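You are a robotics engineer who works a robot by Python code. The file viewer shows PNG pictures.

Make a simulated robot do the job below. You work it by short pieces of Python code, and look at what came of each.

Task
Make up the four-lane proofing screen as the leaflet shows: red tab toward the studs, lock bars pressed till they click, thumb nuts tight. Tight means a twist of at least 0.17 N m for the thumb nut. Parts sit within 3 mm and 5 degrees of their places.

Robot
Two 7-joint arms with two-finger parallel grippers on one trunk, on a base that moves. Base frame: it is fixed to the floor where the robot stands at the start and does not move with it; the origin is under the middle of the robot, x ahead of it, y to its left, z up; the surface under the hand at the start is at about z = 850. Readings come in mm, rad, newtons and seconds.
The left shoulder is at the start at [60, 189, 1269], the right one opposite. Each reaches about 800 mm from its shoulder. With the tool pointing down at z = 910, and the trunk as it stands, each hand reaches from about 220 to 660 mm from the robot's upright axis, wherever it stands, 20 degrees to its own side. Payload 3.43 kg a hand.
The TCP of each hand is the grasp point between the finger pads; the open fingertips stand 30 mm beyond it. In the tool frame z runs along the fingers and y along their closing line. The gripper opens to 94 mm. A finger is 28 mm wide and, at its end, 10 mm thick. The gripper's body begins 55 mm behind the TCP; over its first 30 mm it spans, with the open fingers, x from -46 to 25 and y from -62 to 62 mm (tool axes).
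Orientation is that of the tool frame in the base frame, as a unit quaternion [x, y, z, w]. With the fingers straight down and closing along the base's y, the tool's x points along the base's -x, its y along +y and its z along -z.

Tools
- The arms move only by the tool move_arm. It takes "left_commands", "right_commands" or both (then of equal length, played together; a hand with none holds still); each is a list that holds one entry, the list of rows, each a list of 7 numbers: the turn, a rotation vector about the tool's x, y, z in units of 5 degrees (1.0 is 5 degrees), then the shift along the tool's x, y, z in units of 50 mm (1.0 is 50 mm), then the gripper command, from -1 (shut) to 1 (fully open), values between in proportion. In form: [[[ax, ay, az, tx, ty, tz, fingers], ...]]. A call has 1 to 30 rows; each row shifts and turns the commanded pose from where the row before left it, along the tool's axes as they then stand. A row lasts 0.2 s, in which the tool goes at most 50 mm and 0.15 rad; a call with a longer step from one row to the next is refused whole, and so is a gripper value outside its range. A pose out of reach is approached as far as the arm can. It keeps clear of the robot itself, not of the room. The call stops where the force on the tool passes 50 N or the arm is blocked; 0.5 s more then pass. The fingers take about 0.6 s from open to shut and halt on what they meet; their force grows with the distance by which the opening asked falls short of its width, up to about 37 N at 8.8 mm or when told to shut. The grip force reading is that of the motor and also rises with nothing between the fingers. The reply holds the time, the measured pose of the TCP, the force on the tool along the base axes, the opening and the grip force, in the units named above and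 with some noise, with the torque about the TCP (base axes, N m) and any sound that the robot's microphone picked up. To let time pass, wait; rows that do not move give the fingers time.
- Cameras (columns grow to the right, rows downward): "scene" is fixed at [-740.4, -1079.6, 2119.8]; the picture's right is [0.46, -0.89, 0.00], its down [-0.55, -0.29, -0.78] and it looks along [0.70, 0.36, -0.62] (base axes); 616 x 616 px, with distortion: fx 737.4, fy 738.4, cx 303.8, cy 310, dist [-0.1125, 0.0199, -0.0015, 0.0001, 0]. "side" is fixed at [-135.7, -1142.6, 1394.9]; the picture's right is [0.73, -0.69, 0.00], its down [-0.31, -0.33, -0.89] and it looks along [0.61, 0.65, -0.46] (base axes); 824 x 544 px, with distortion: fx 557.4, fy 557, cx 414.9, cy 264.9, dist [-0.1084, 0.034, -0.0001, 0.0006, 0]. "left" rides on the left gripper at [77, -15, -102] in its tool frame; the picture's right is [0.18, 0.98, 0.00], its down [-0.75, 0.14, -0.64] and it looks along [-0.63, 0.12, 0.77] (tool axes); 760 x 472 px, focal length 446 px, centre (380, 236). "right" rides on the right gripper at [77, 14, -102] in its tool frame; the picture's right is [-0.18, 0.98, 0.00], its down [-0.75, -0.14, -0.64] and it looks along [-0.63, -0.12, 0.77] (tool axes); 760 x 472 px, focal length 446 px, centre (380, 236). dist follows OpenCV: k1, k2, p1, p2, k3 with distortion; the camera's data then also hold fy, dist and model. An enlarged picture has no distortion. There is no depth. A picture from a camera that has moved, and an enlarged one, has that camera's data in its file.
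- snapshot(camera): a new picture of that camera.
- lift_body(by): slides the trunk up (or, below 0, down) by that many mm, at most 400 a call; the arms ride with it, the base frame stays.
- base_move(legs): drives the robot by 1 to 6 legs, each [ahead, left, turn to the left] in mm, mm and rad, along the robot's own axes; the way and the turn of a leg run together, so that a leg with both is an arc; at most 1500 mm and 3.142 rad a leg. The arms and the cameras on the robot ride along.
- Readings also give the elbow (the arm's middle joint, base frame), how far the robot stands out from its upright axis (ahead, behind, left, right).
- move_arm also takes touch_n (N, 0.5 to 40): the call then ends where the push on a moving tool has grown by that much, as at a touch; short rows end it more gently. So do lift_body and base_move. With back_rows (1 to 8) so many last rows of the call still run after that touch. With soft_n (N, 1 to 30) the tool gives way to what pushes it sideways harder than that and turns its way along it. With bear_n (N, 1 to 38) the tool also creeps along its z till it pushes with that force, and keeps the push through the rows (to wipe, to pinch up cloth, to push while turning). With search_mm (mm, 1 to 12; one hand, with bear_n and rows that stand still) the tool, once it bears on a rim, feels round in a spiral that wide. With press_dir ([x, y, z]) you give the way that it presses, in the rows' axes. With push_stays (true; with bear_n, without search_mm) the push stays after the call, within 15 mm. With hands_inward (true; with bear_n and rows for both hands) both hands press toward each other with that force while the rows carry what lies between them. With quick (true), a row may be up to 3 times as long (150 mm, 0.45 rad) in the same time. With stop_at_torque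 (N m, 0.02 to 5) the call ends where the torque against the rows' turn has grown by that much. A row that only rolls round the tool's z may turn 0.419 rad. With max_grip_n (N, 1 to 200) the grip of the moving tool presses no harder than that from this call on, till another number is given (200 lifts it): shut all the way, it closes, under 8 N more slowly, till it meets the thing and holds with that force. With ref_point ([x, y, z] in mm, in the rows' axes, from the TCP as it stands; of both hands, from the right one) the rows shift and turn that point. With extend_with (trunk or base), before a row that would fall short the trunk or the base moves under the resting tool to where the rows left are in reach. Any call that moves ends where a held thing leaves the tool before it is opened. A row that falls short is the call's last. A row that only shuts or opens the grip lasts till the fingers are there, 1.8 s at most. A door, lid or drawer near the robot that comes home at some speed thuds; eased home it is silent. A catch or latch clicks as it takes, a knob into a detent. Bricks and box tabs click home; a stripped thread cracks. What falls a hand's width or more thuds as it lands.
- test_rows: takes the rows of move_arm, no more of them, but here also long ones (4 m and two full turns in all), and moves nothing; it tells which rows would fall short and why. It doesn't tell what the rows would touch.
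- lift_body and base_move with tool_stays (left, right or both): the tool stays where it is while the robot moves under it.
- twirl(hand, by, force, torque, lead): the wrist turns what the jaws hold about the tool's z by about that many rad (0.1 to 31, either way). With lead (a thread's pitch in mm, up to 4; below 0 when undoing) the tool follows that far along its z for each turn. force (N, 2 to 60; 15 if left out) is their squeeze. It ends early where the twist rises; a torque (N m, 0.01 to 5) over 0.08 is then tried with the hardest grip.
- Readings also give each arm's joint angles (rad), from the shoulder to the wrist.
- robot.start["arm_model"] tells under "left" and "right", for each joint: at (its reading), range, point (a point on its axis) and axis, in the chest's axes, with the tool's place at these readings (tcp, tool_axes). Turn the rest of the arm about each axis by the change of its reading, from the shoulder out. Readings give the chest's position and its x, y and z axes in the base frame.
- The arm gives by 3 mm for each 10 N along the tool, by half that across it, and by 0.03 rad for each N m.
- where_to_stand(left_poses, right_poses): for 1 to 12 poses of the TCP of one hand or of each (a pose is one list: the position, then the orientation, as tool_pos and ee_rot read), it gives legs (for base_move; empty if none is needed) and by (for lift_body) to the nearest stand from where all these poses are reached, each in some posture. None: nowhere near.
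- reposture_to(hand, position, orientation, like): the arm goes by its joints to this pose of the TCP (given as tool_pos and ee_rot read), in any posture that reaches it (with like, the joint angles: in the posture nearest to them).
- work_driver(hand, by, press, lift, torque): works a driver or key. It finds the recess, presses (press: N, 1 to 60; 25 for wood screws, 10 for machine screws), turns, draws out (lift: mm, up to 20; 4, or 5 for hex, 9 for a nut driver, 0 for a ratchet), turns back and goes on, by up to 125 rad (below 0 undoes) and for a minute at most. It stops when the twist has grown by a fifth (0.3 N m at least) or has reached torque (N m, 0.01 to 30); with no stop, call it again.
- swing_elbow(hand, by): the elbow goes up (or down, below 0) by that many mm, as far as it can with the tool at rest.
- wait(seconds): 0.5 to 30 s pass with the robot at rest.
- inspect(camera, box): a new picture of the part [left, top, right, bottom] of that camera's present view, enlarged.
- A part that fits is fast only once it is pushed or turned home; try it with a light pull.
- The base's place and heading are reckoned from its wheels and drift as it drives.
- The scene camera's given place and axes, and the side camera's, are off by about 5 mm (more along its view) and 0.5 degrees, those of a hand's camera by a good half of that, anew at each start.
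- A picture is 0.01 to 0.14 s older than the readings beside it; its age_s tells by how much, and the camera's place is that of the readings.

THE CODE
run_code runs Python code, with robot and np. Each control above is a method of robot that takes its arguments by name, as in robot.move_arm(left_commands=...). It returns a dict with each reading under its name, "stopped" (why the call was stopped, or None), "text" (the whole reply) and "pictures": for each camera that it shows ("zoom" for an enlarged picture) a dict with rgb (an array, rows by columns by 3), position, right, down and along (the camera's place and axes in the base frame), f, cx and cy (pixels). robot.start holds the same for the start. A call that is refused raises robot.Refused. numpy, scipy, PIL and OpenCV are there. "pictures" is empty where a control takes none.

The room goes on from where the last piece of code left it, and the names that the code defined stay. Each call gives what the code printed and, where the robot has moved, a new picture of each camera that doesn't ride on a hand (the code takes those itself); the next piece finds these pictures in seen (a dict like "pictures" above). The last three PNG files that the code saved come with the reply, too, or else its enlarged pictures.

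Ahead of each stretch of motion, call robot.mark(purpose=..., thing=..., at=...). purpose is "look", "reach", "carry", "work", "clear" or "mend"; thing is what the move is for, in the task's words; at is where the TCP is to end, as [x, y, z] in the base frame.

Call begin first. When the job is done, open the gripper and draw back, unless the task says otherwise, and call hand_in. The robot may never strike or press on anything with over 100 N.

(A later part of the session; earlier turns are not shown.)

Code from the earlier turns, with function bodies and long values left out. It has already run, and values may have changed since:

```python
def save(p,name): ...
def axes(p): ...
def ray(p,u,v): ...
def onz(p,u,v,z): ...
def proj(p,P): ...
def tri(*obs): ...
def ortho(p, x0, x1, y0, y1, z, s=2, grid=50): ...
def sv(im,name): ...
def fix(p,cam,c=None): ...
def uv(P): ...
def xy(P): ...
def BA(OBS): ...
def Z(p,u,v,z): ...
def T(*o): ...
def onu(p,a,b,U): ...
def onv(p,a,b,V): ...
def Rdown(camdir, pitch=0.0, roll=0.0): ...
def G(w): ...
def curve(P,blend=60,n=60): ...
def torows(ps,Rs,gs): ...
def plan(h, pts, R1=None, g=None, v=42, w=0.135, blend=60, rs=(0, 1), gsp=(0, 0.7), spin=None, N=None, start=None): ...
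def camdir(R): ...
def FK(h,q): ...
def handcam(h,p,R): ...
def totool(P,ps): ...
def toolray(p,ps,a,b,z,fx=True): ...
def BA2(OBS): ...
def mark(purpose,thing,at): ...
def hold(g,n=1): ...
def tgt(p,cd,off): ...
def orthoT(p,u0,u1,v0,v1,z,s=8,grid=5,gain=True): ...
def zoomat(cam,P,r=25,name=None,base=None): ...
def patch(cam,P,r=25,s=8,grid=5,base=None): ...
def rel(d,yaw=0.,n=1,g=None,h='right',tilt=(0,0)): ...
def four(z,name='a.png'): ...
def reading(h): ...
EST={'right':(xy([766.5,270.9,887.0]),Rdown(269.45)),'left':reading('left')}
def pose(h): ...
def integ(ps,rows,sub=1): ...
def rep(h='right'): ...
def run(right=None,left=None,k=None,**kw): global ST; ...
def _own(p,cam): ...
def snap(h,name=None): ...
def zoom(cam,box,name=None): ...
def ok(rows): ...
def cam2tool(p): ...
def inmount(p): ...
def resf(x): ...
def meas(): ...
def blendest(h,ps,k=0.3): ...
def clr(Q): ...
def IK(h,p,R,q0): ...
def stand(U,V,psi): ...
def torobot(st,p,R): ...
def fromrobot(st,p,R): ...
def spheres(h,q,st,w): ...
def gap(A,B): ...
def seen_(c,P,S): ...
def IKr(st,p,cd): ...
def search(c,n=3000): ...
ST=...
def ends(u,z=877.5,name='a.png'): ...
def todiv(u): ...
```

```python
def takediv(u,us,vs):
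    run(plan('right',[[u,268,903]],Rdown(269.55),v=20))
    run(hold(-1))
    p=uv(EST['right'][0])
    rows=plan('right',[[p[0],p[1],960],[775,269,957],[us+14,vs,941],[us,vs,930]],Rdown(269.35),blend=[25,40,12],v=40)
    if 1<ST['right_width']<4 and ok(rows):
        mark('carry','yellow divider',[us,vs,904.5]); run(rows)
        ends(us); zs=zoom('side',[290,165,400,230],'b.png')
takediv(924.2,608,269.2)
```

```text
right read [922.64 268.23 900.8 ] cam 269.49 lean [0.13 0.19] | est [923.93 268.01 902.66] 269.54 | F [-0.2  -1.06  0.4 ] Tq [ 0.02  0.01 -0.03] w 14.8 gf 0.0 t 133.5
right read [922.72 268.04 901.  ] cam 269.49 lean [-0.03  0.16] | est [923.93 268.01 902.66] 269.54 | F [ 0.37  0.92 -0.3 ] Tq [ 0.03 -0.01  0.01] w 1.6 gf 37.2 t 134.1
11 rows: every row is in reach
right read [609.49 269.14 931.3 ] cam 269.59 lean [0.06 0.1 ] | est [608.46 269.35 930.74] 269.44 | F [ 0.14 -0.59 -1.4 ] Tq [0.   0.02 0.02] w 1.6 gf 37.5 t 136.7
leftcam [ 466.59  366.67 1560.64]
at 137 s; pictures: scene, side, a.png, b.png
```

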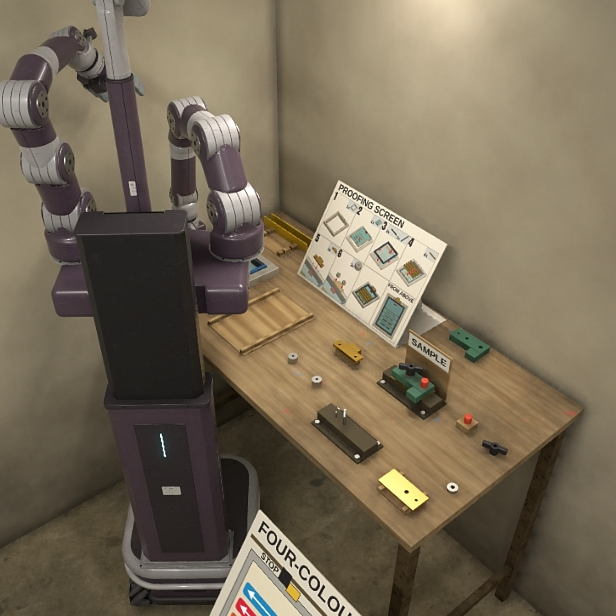

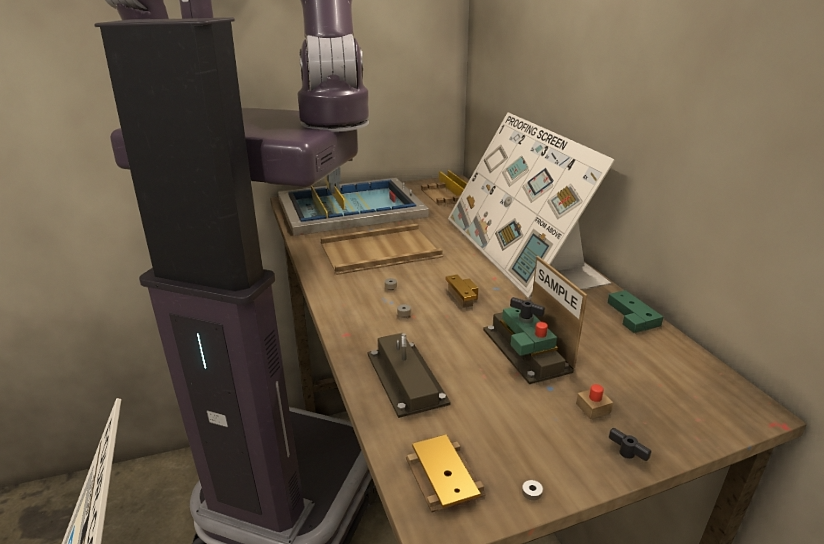

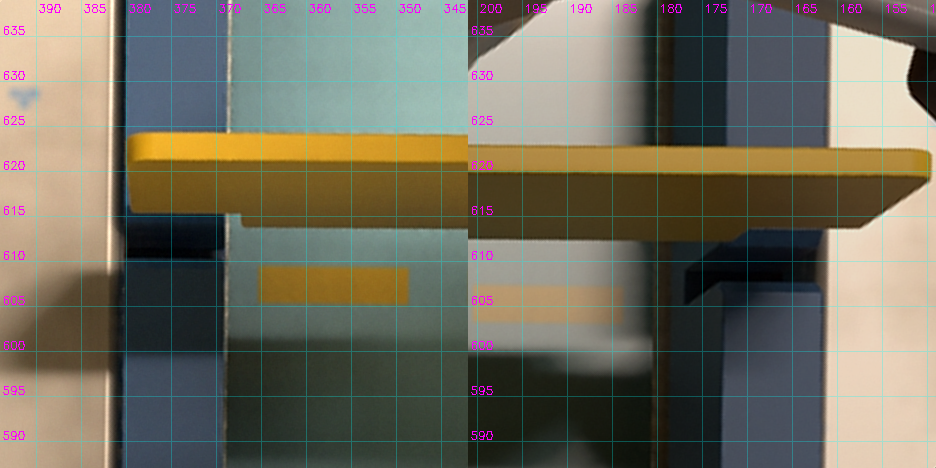

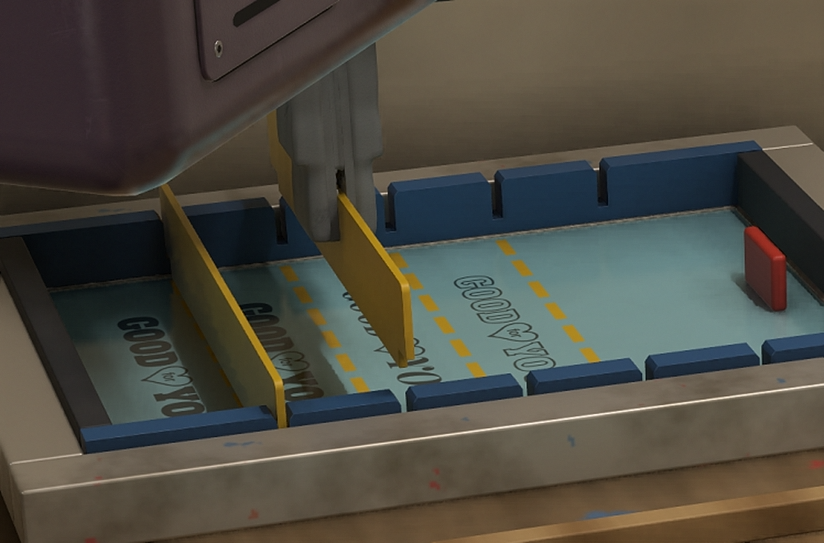

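```python
run(rel([-1.1,0,-4],-0.28,1)+rel([0,0,-18],0,7)+rel([0,0,-8],0,5),touch_n=7)
ends(608); zs=zoom('side',[290,165,400,230],'b.png')
```

```text
right read [606.88 268.9  911.3 ] cam 269.17 lean [ 0.13 -0.22] | est [607.31 269.21 911.41] 269.17 | F [-0.64  0.49 -0.8 ] Tq [ 0.02 -0.02  0.04] w 1.6 gf 37.2 t 139.0
    stopped in row 9 (right hand): the force on the tool changed by as much as was asked; the commanded pose now lies on the row's line, as far along as the tool got
leftcam [ 466.69  366.17 1560.74]
at 139 s; pictures: scene, side, a.png, b.png
```

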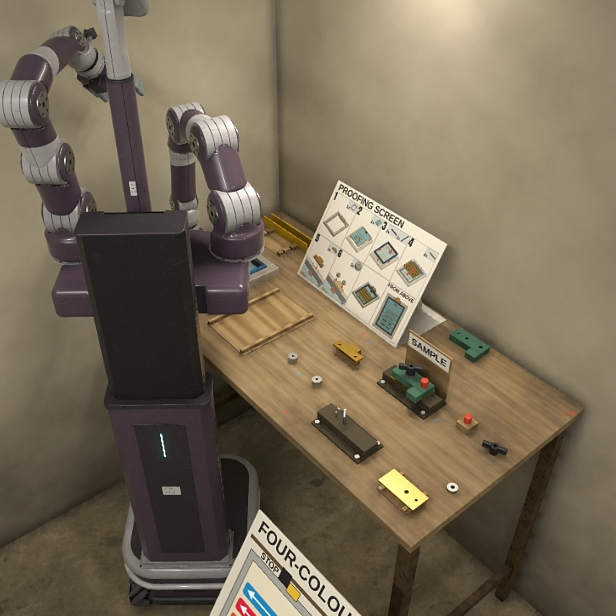

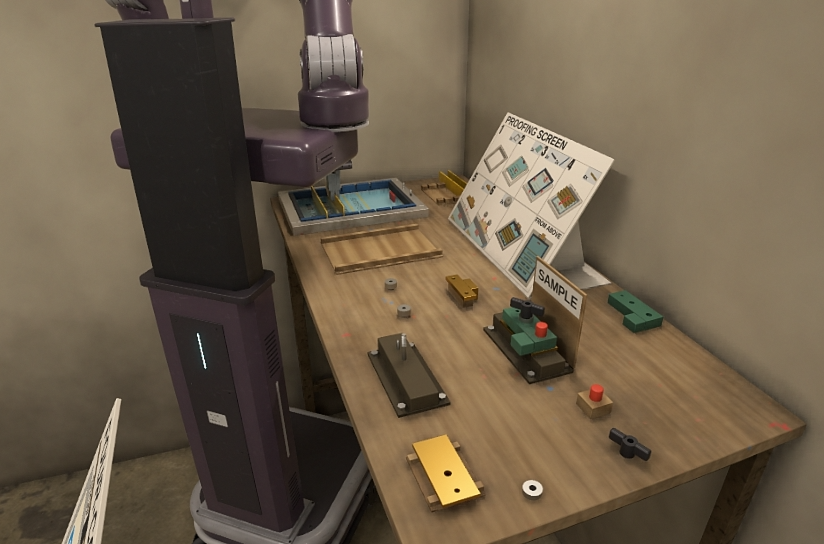

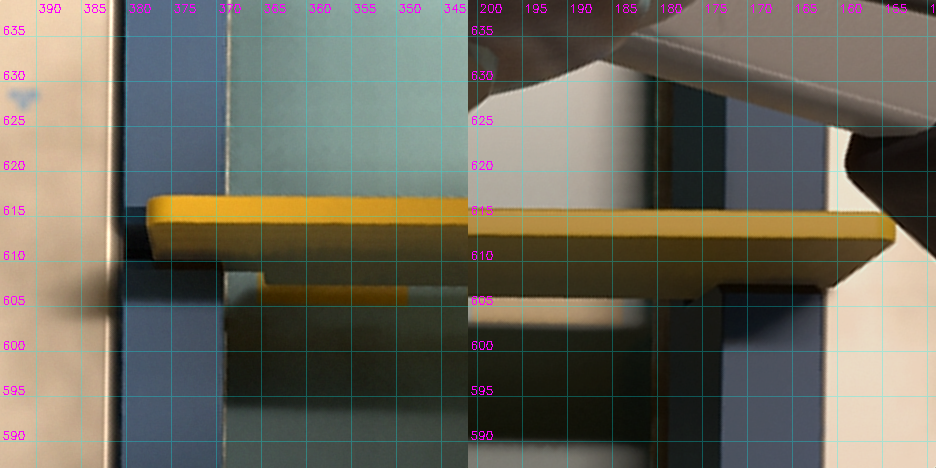

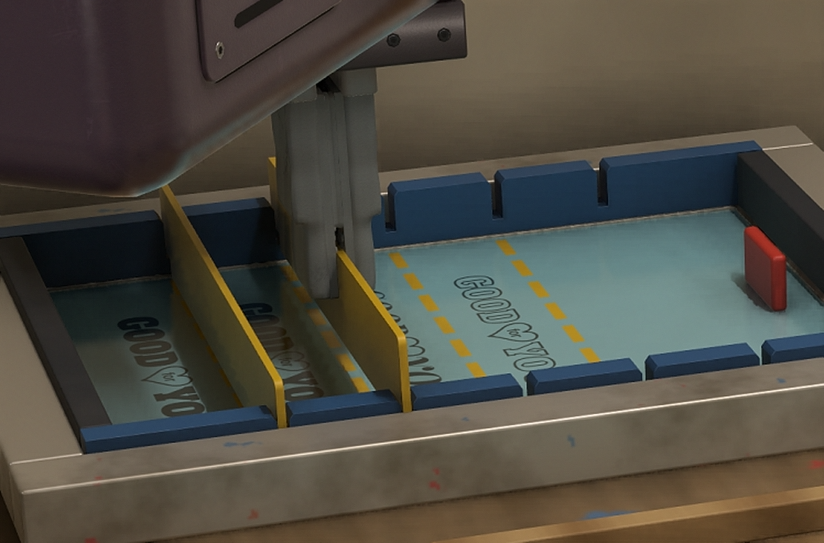

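```python
run(rel([0.3,2.0,0.3],0,1)+hold(-1,1)+rel([0,0,-11],0,7),touch_n=9)
ends(608); zs=zoom('side',[290,165,400,230],'b.png')
```

```text
right read [607.53 270.7  901.9 ] cam 269.33 lean [0.13 1.02] | est [607.61 271.21 900.71] 269.17 | F [ 2.36 -0.19  2.6 ] Tq [ 0.35 -0.04  0.01] w 1.6 gf 37.6 t 141.2
leftcam [ 466.84  366.34 1560.64]
at 141 s; pictures: scene, side, a.png, b.png
```

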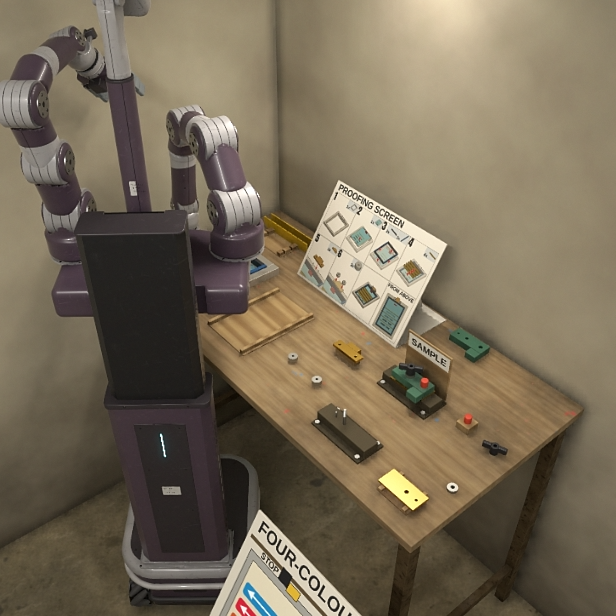

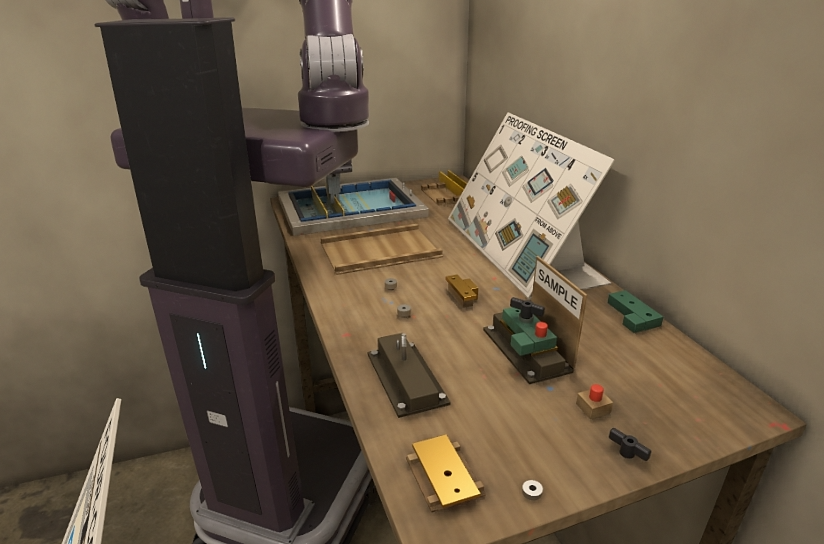

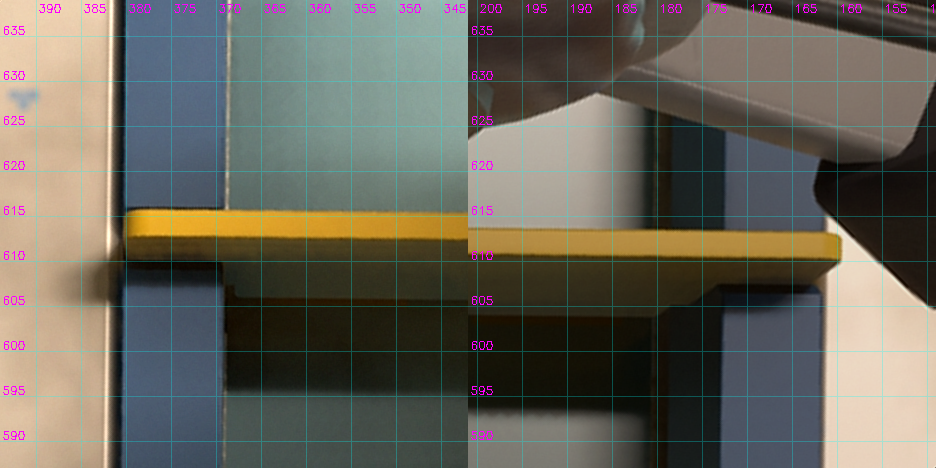

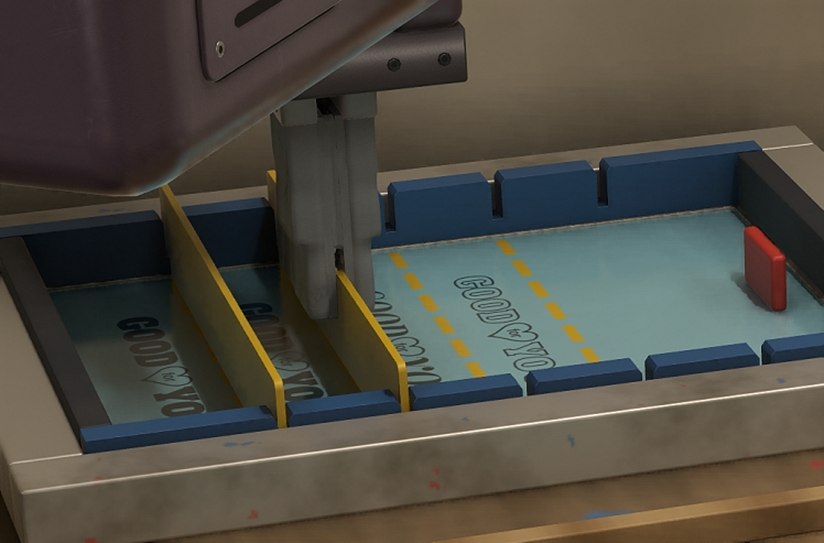

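```python
todiv(952.1); zs=zoom('side',[290,165,400,230],'b.png')
```

```text
right read [606.25 269.61 901.5 ] cam 269.33 lean [0.22 0.13] | est [607.61 271.21 900.71] 269.17 | F [ 0.13 -0.05 -0.7 ] Tq [-0.01 -0.    0.02] w 14.8 gf 0.0 t 142.0
11 rows: every row is in reach
right read [953.39 267.7  926.3 ] cam 269.33 lean [0.22 0.13] | est [952.51 268.05 926.09] 269.41 | F [ 0.83 -0.41 -0.5 ] Tq [0.01 0.03 0.02] w 14.8 gf 0.1 t 144.8
at 145 s; pictures: scene, side, a.png, c.png, b.png
```

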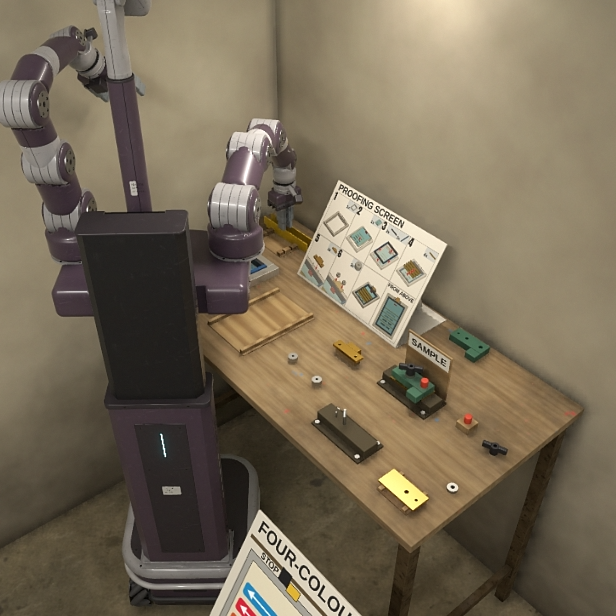

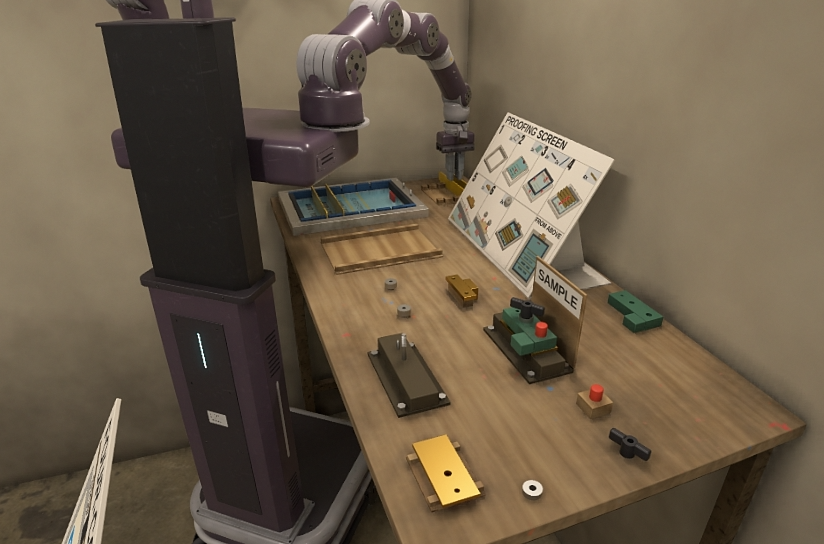

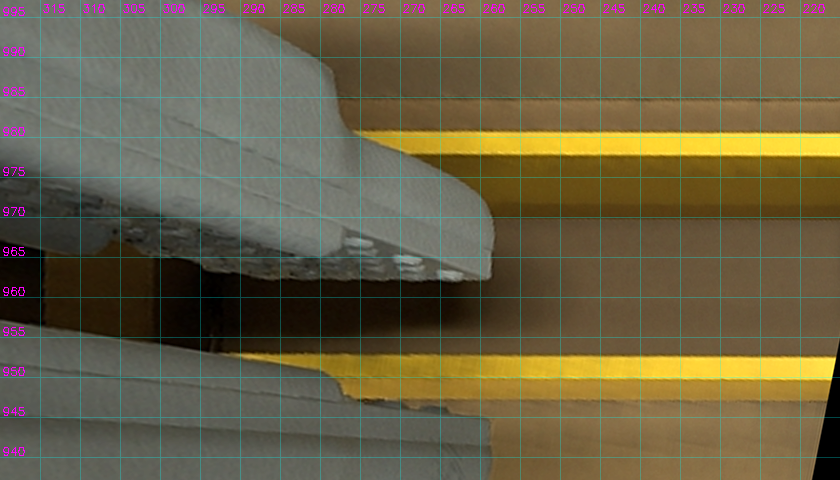

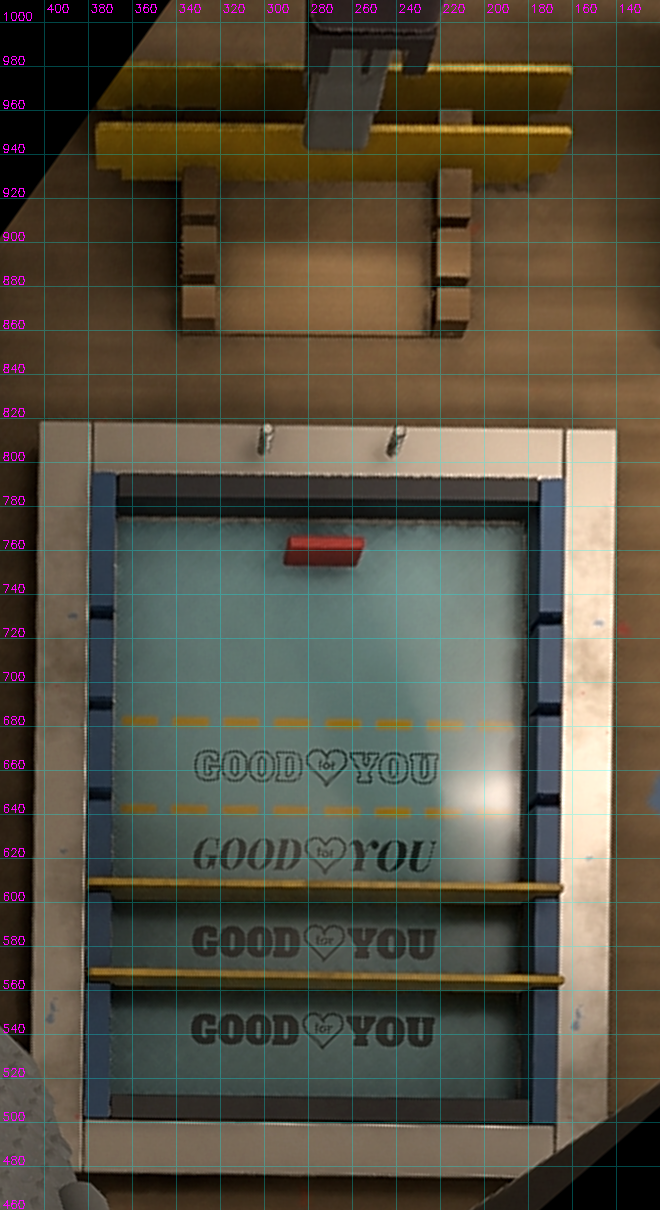

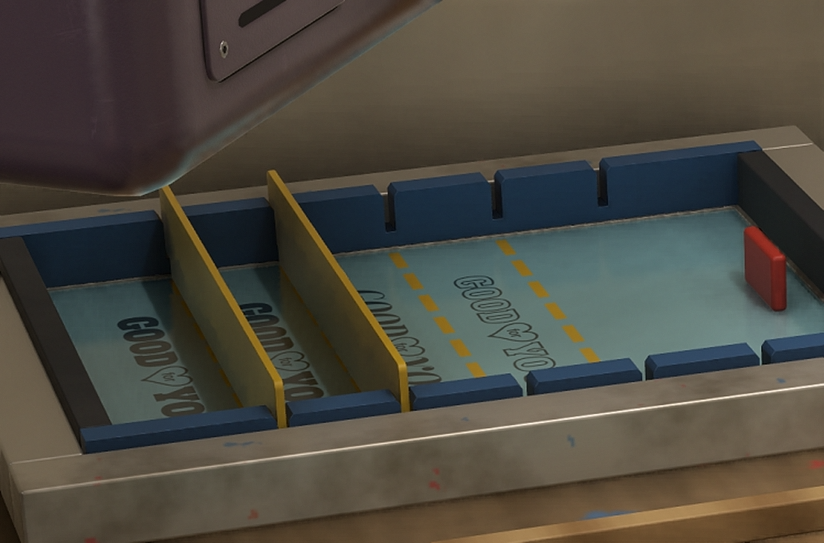

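```python
takediv(951.7,648.8,270.0)
```

```text
right read [952.92 269.57 904.3 ] cam 269.84 lean [0.13 0.19] | est [952.   268.31 903.08] 269.59 | F [0.12 0.49 0.1 ] Tq [-0.02 -0.01 -0.01] w 14.8 gf 0.0 t 146.0
right read [952.66 269.67 904.2 ] cam 269.74 lean [-0.03  0.16] | est [952.   268.31 903.08] 269.59 | F [ 0.3   0.56 -0.1 ] Tq [ 0.02 -0.01  0.  ] w 1.6 gf 36.9 t 146.6
11 rows: every row is in reach
right read [645.7  267.02 929.2 ] cam 269.33 lean [0.06 0.1 ] | est [647.32 268.46 929.6 ] 269.30 | F [ 0.53  0.55 -1.1 ] Tq [ 0.04  0.01 -0.01] w 1.6 gf 37.0 t 149.5
leftcam [ 467.09  365.48 1560.93]
at 149 s; pictures: scene, side, a.png, b.png
```

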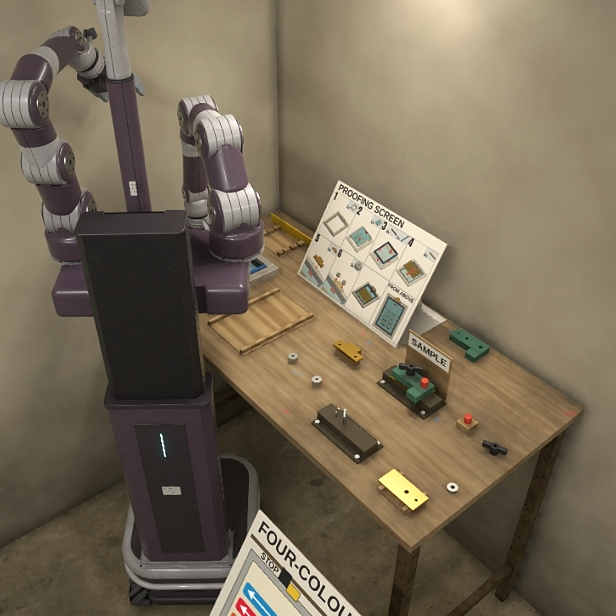

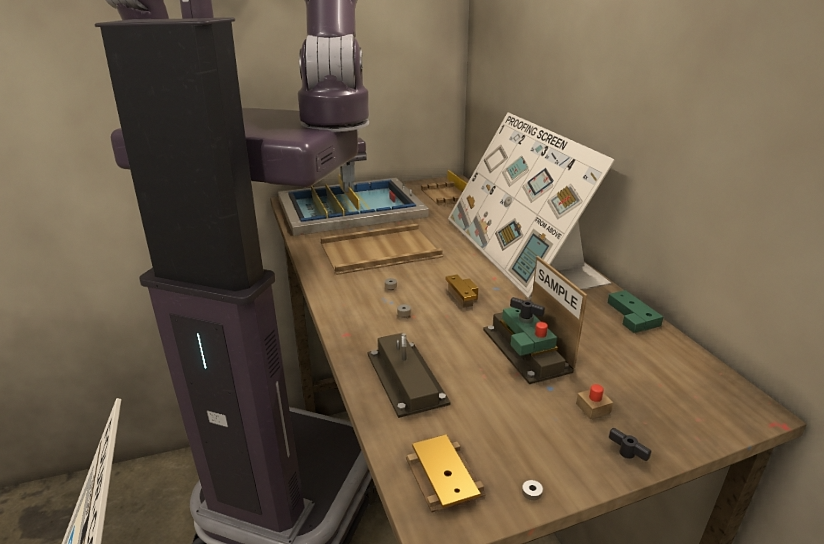

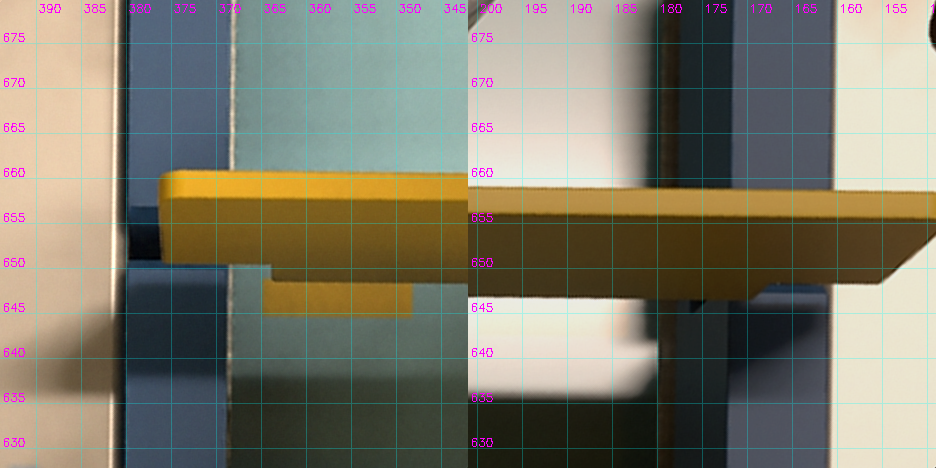

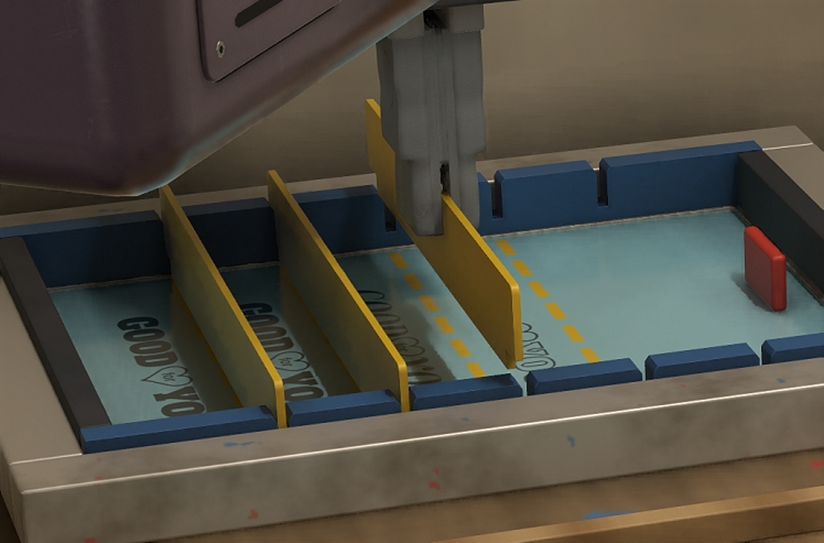

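```python
run(rel([4.6,3.1,-1.5],-0.17,1)+rel([0,0,-7],0,3),touch_n=3)
ends(649)
```

```text
right read [651.65 271.94 922.1 ] cam 269.33 lean [0. 0.] | est [651.93 271.73 921.36] 269.18 | F [ 0.62 -0.17  0.2 ] Tq [-0.02  0.    0.02] w 1.6 gf 37.5 t 150.6
leftcam [ 467.01  365.67 1560.93]
at 151 s; pictures: scene, side, a.png
```

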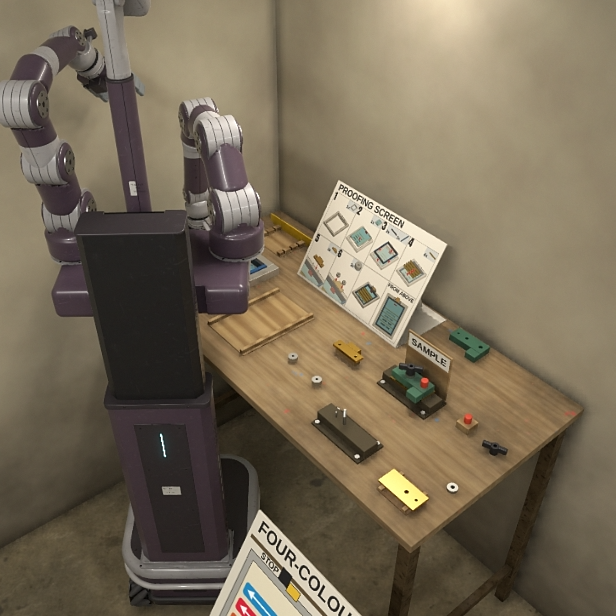

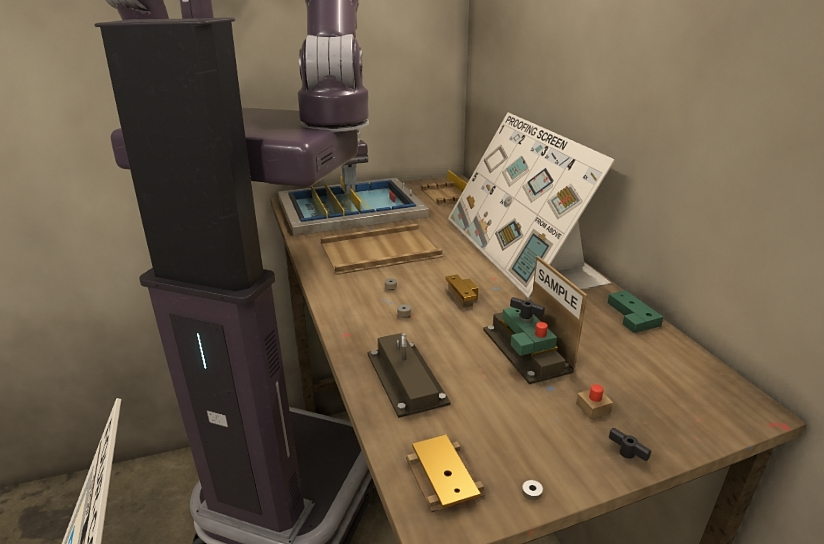

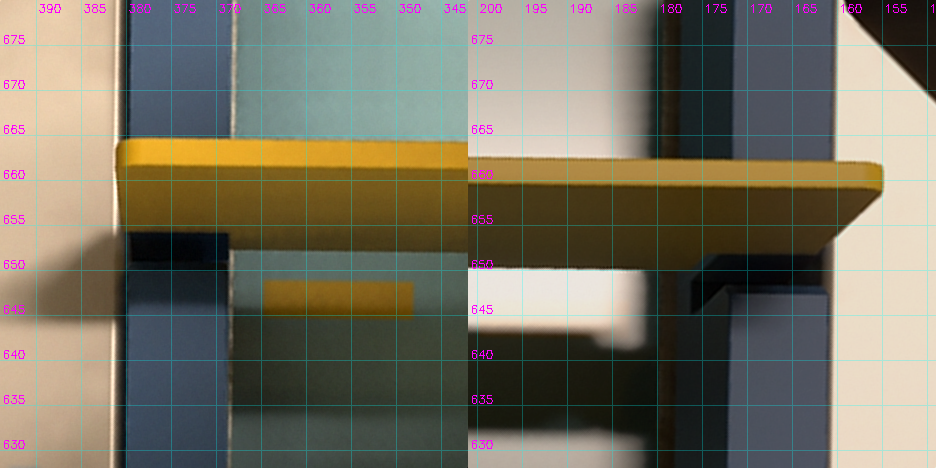

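```python
run(rel([-1.1,-1.2,-1.5],0,1)+rel([0,0,-12],0,5)+rel([0,0,-8],0,5),touch_n=8)
ends(649); zs=zoom('side',[290,165,400,230],'b.png')
```

```text
right read [649.44 270.24 904.7 ] cam 269.33 lean [0. 0.] | est [650.59 270.48 904.84] 269.20 | F [-1.85 -0.24  0.7 ] Tq [-0.12  0.08  0.  ] w 1.6 gf 37.0 t 153.4
    stopped in row 11 (right hand): the force on the tool changed by as much as was asked; the commanded pose now lies on the row's line, as far along as the tool got
leftcam [ 467.91  365.07 1560.54]
at 153 s; pictures: scene, side, a.png, b.png
```

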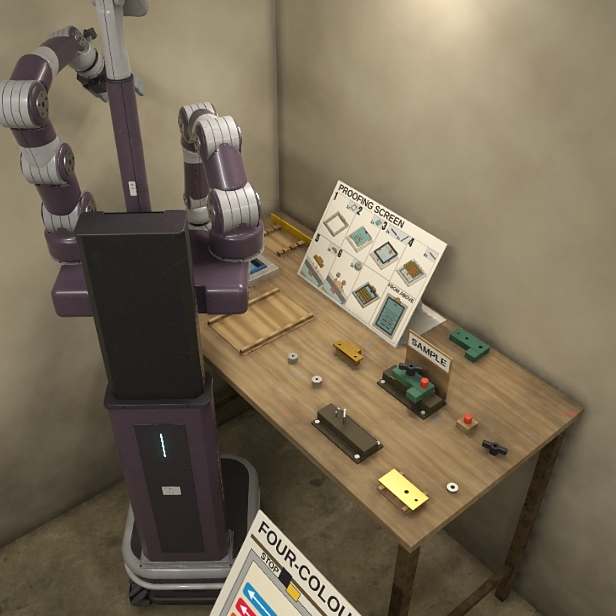

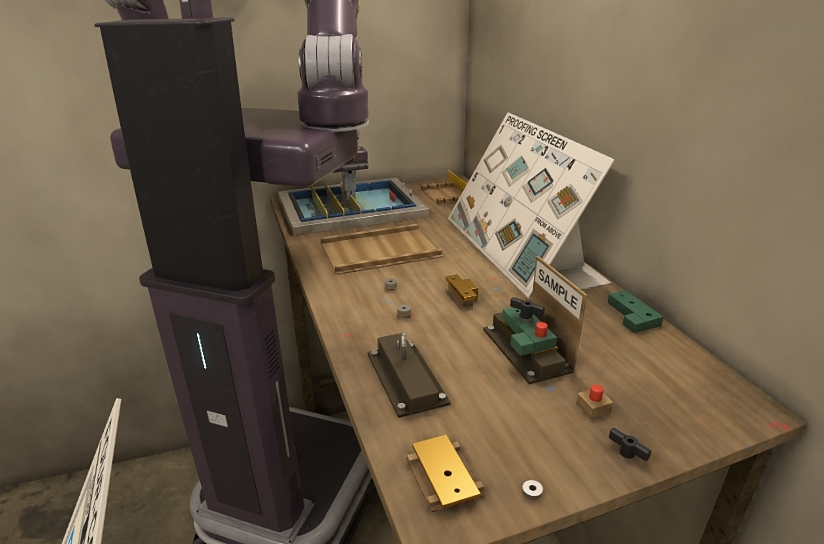

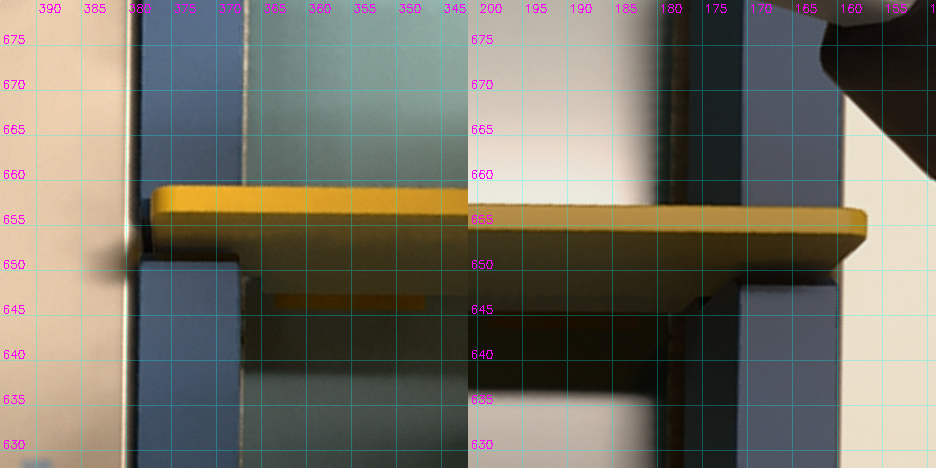

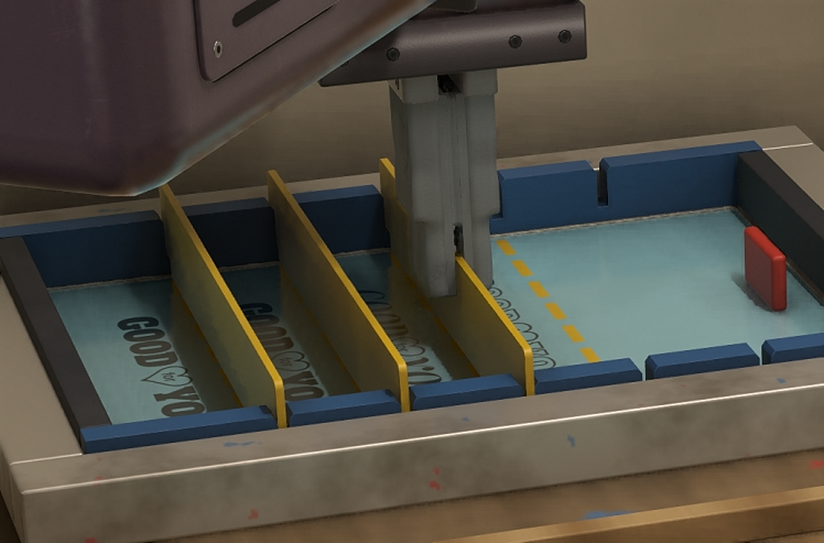

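```python
todiv(979.4)
```

```text
right read [650.79 270.38 904.9 ] cam 269.33 lean [0. 0.] | est [650.59 270.48 904.84] 269.20 | F [ 0.44 -0.79  0.1 ] Tq [ 0.    0.   -0.04] w 14.9 gf 0.0 t 154.2
10 rows: every row is in reach
right read [981.78 271.71 927.6 ] cam 269.84 lean [-0.19  0.13] | est [980.42 270.26 926.72] 269.66 | F [-0.12  0.28  0.8 ] Tq [ 0.01 -0.06  0.  ] w 14.9 gf 0.0 t 156.8
at 157 s; pictures: scene, side, a.png, c.png
```

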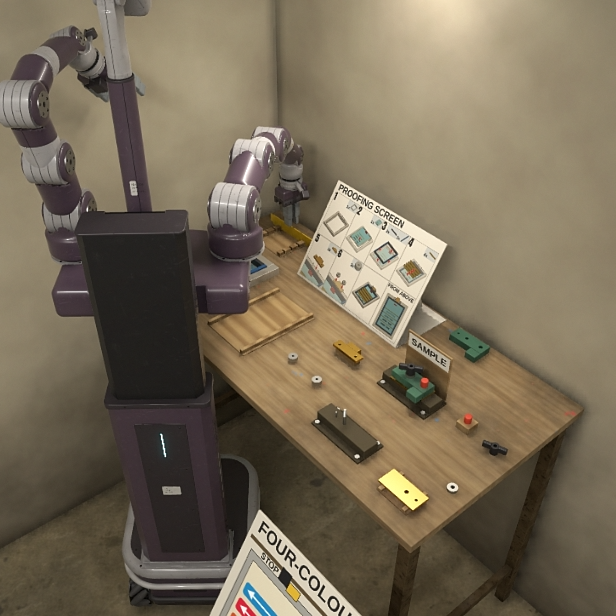

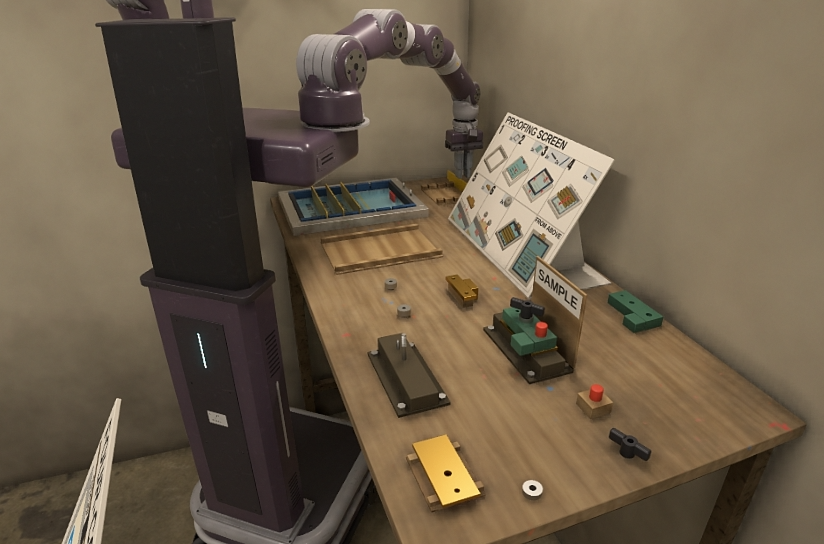

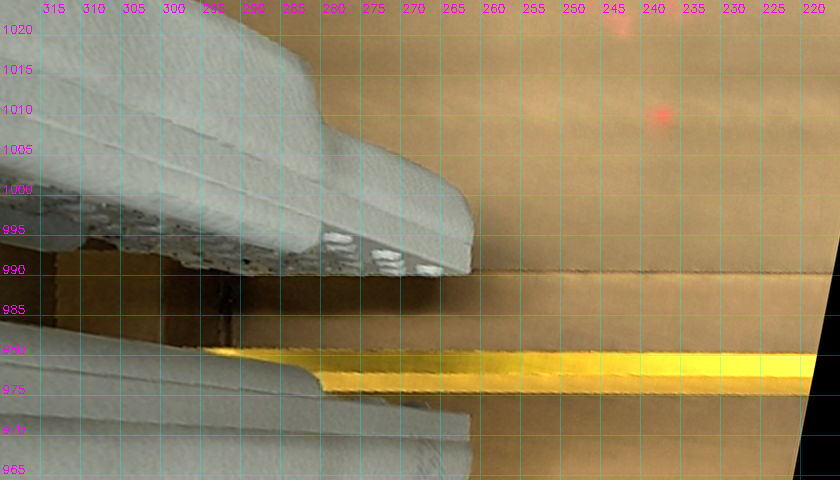

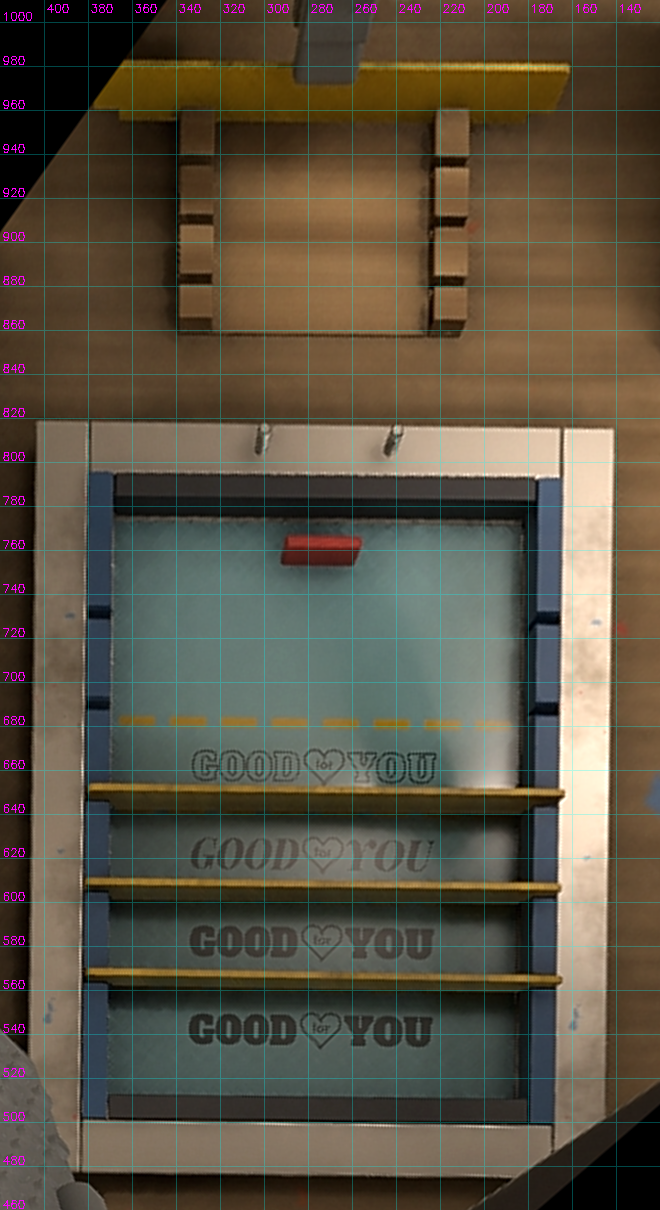

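```python
takediv(979.5,692.8,270.6)
```

```text
right read [979.49 266.61 902.3 ] cam 269.84 lean [-0.19  0.13] | est [979.61 267.83 902.86] 269.60 | F [ 0.33 -0.51  0.6 ] Tq [ 0.03  0.06 -0.02] w 14.9 gf 0.1 t 158.6
right read [979.69 267.67 902.1 ] cam 269.43 lean [0. 0.] | est [979.61 267.83 902.86] 269.60 | F [-0.11 -0.26 -0.1 ] Tq [ 0.03 -0.01  0.06] w 1.8 gf 37.2 t 159.1
11 rows: every row is in reach
right read [691.26 270.5  927.5 ] cam 269.43 lean [0. 0.] | est [692.13 270.18 928.79] 269.36 | F [ 0.35 -0.07  0.  ] Tq [0.01 0.01 0.04] w 1.8 gf 37.1 t 162.3
leftcam [ 468.22  365.64 1560.43]
at 162 s; pictures: scene, side, a.png, b.png
```

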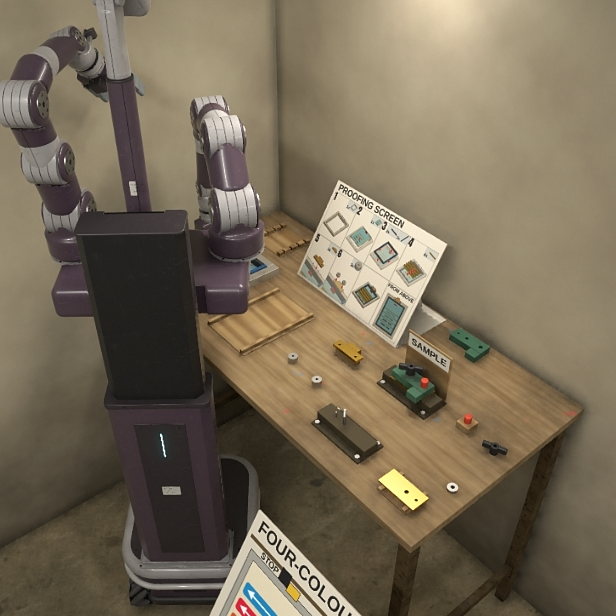

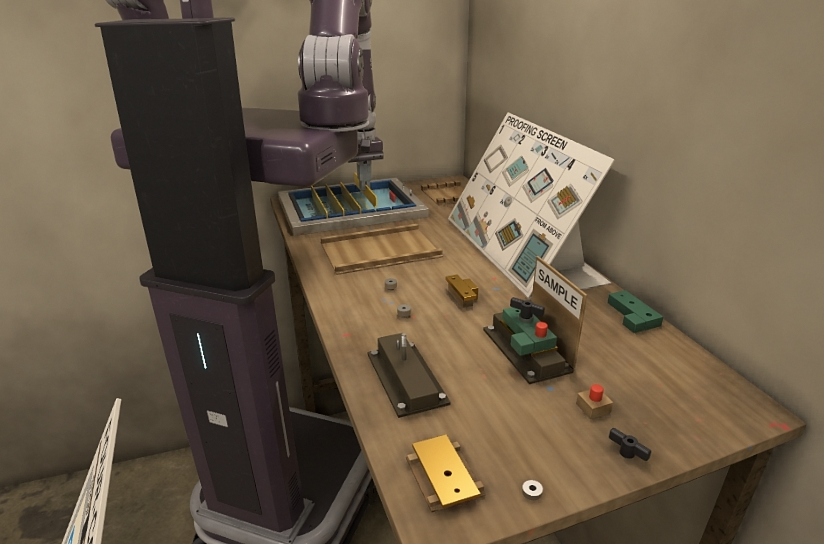

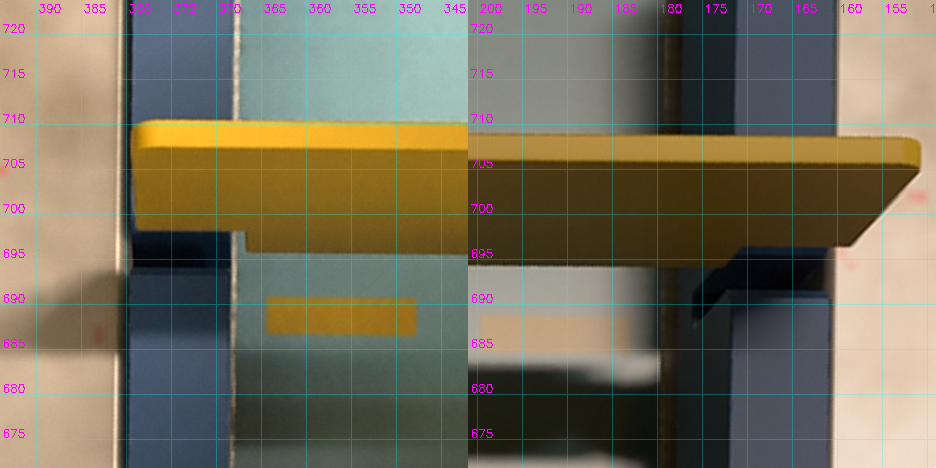

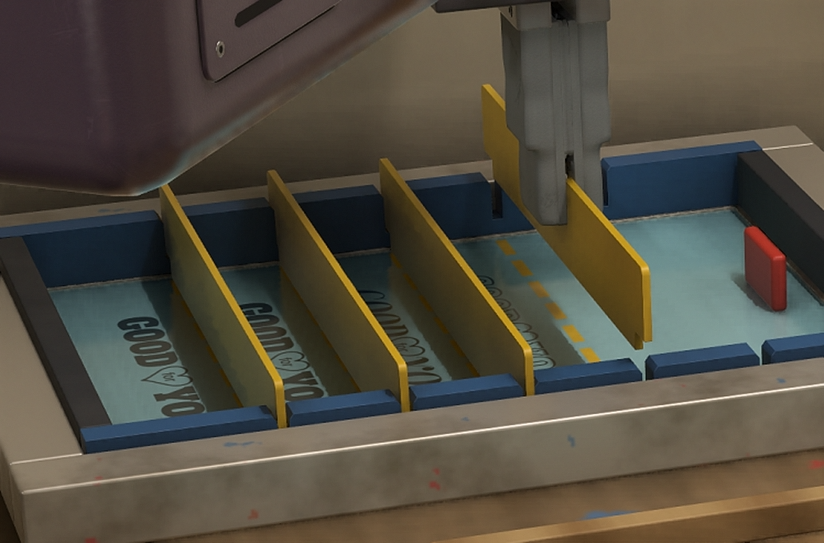

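```python
run(rel([0.2,0.1,-3],-0.2,1)+rel([0,0,-7],0,3),touch_n=4)
ends(693)
```

```text
right read [692.75 270.05 920.1 ] cam 268.92 lean [0.38 0.16] | est [692.51 270.28 919.11] 269.09 | F [ 0.13 -0.05 -1.3 ] Tq [ 0.01 -0.02 -0.03] w 1.8 gf 37.5 t 163.4
leftcam [ 468.4   365.71 1560.33]
at 163 s; pictures: scene, side, a.png
```

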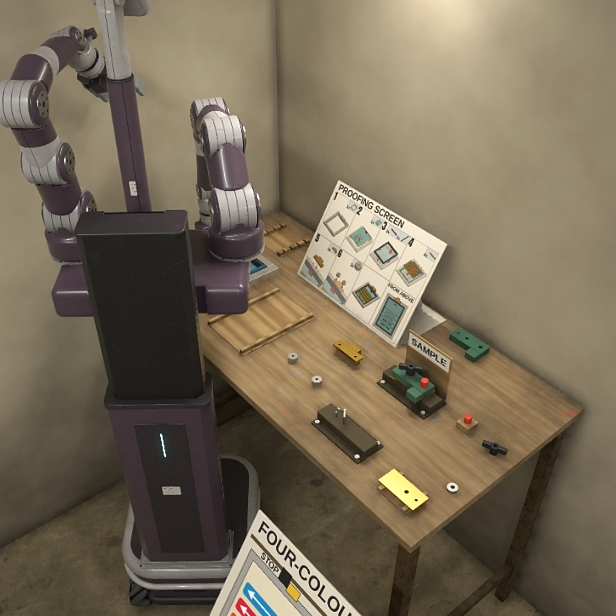

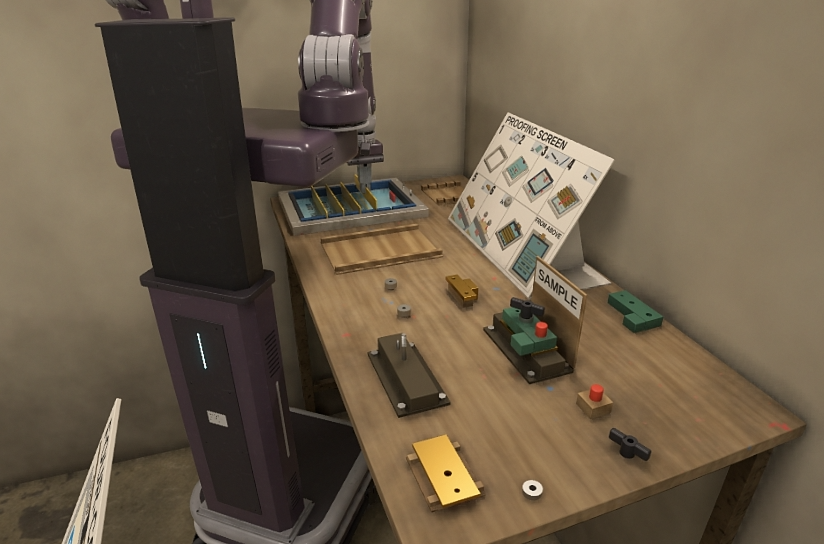

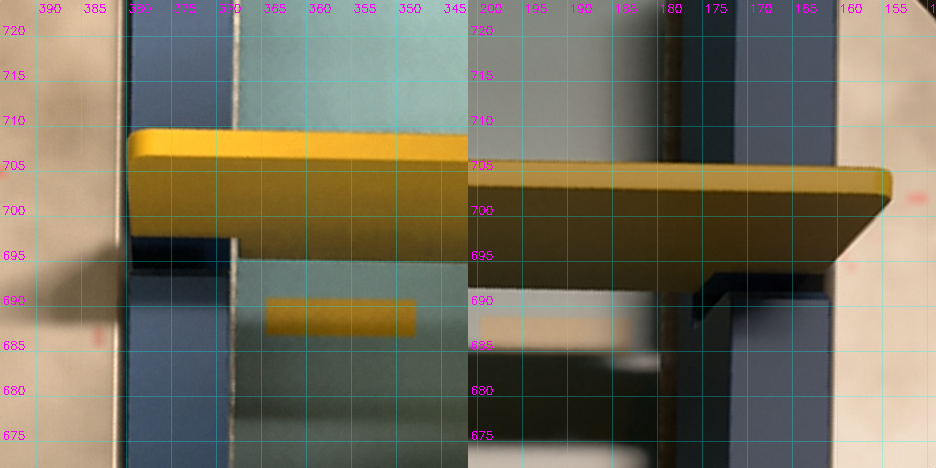

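```python
run(rel([-1.4,-0.6,-0.8],0.3,1)+rel([0,0,-11],0,5)+rel([0,0,-8],0,5),touch_n=8)
ends(693); zs=zoom('side',[290,165,400,230],'b.png')
```

```text
right read [691.23 269.29 902.6 ] cam 269.33 lean [ 0.35 -0.51] | est [691.02 269.68 902.7 ] 269.38 | F [ 0.   0.  -0.3] Tq [-0.01 -0.01 -0.04] w 1.8 gf 37.0 t 166.0
    stopped in row 11 (right hand): the force on the tool changed by as much as was asked; the commanded pose now lies on the row's line, as far along as the tool got
leftcam [ 468.59  365.79 1560.33]
at 166 s; pictures: scene, side, a.png, b.png
```

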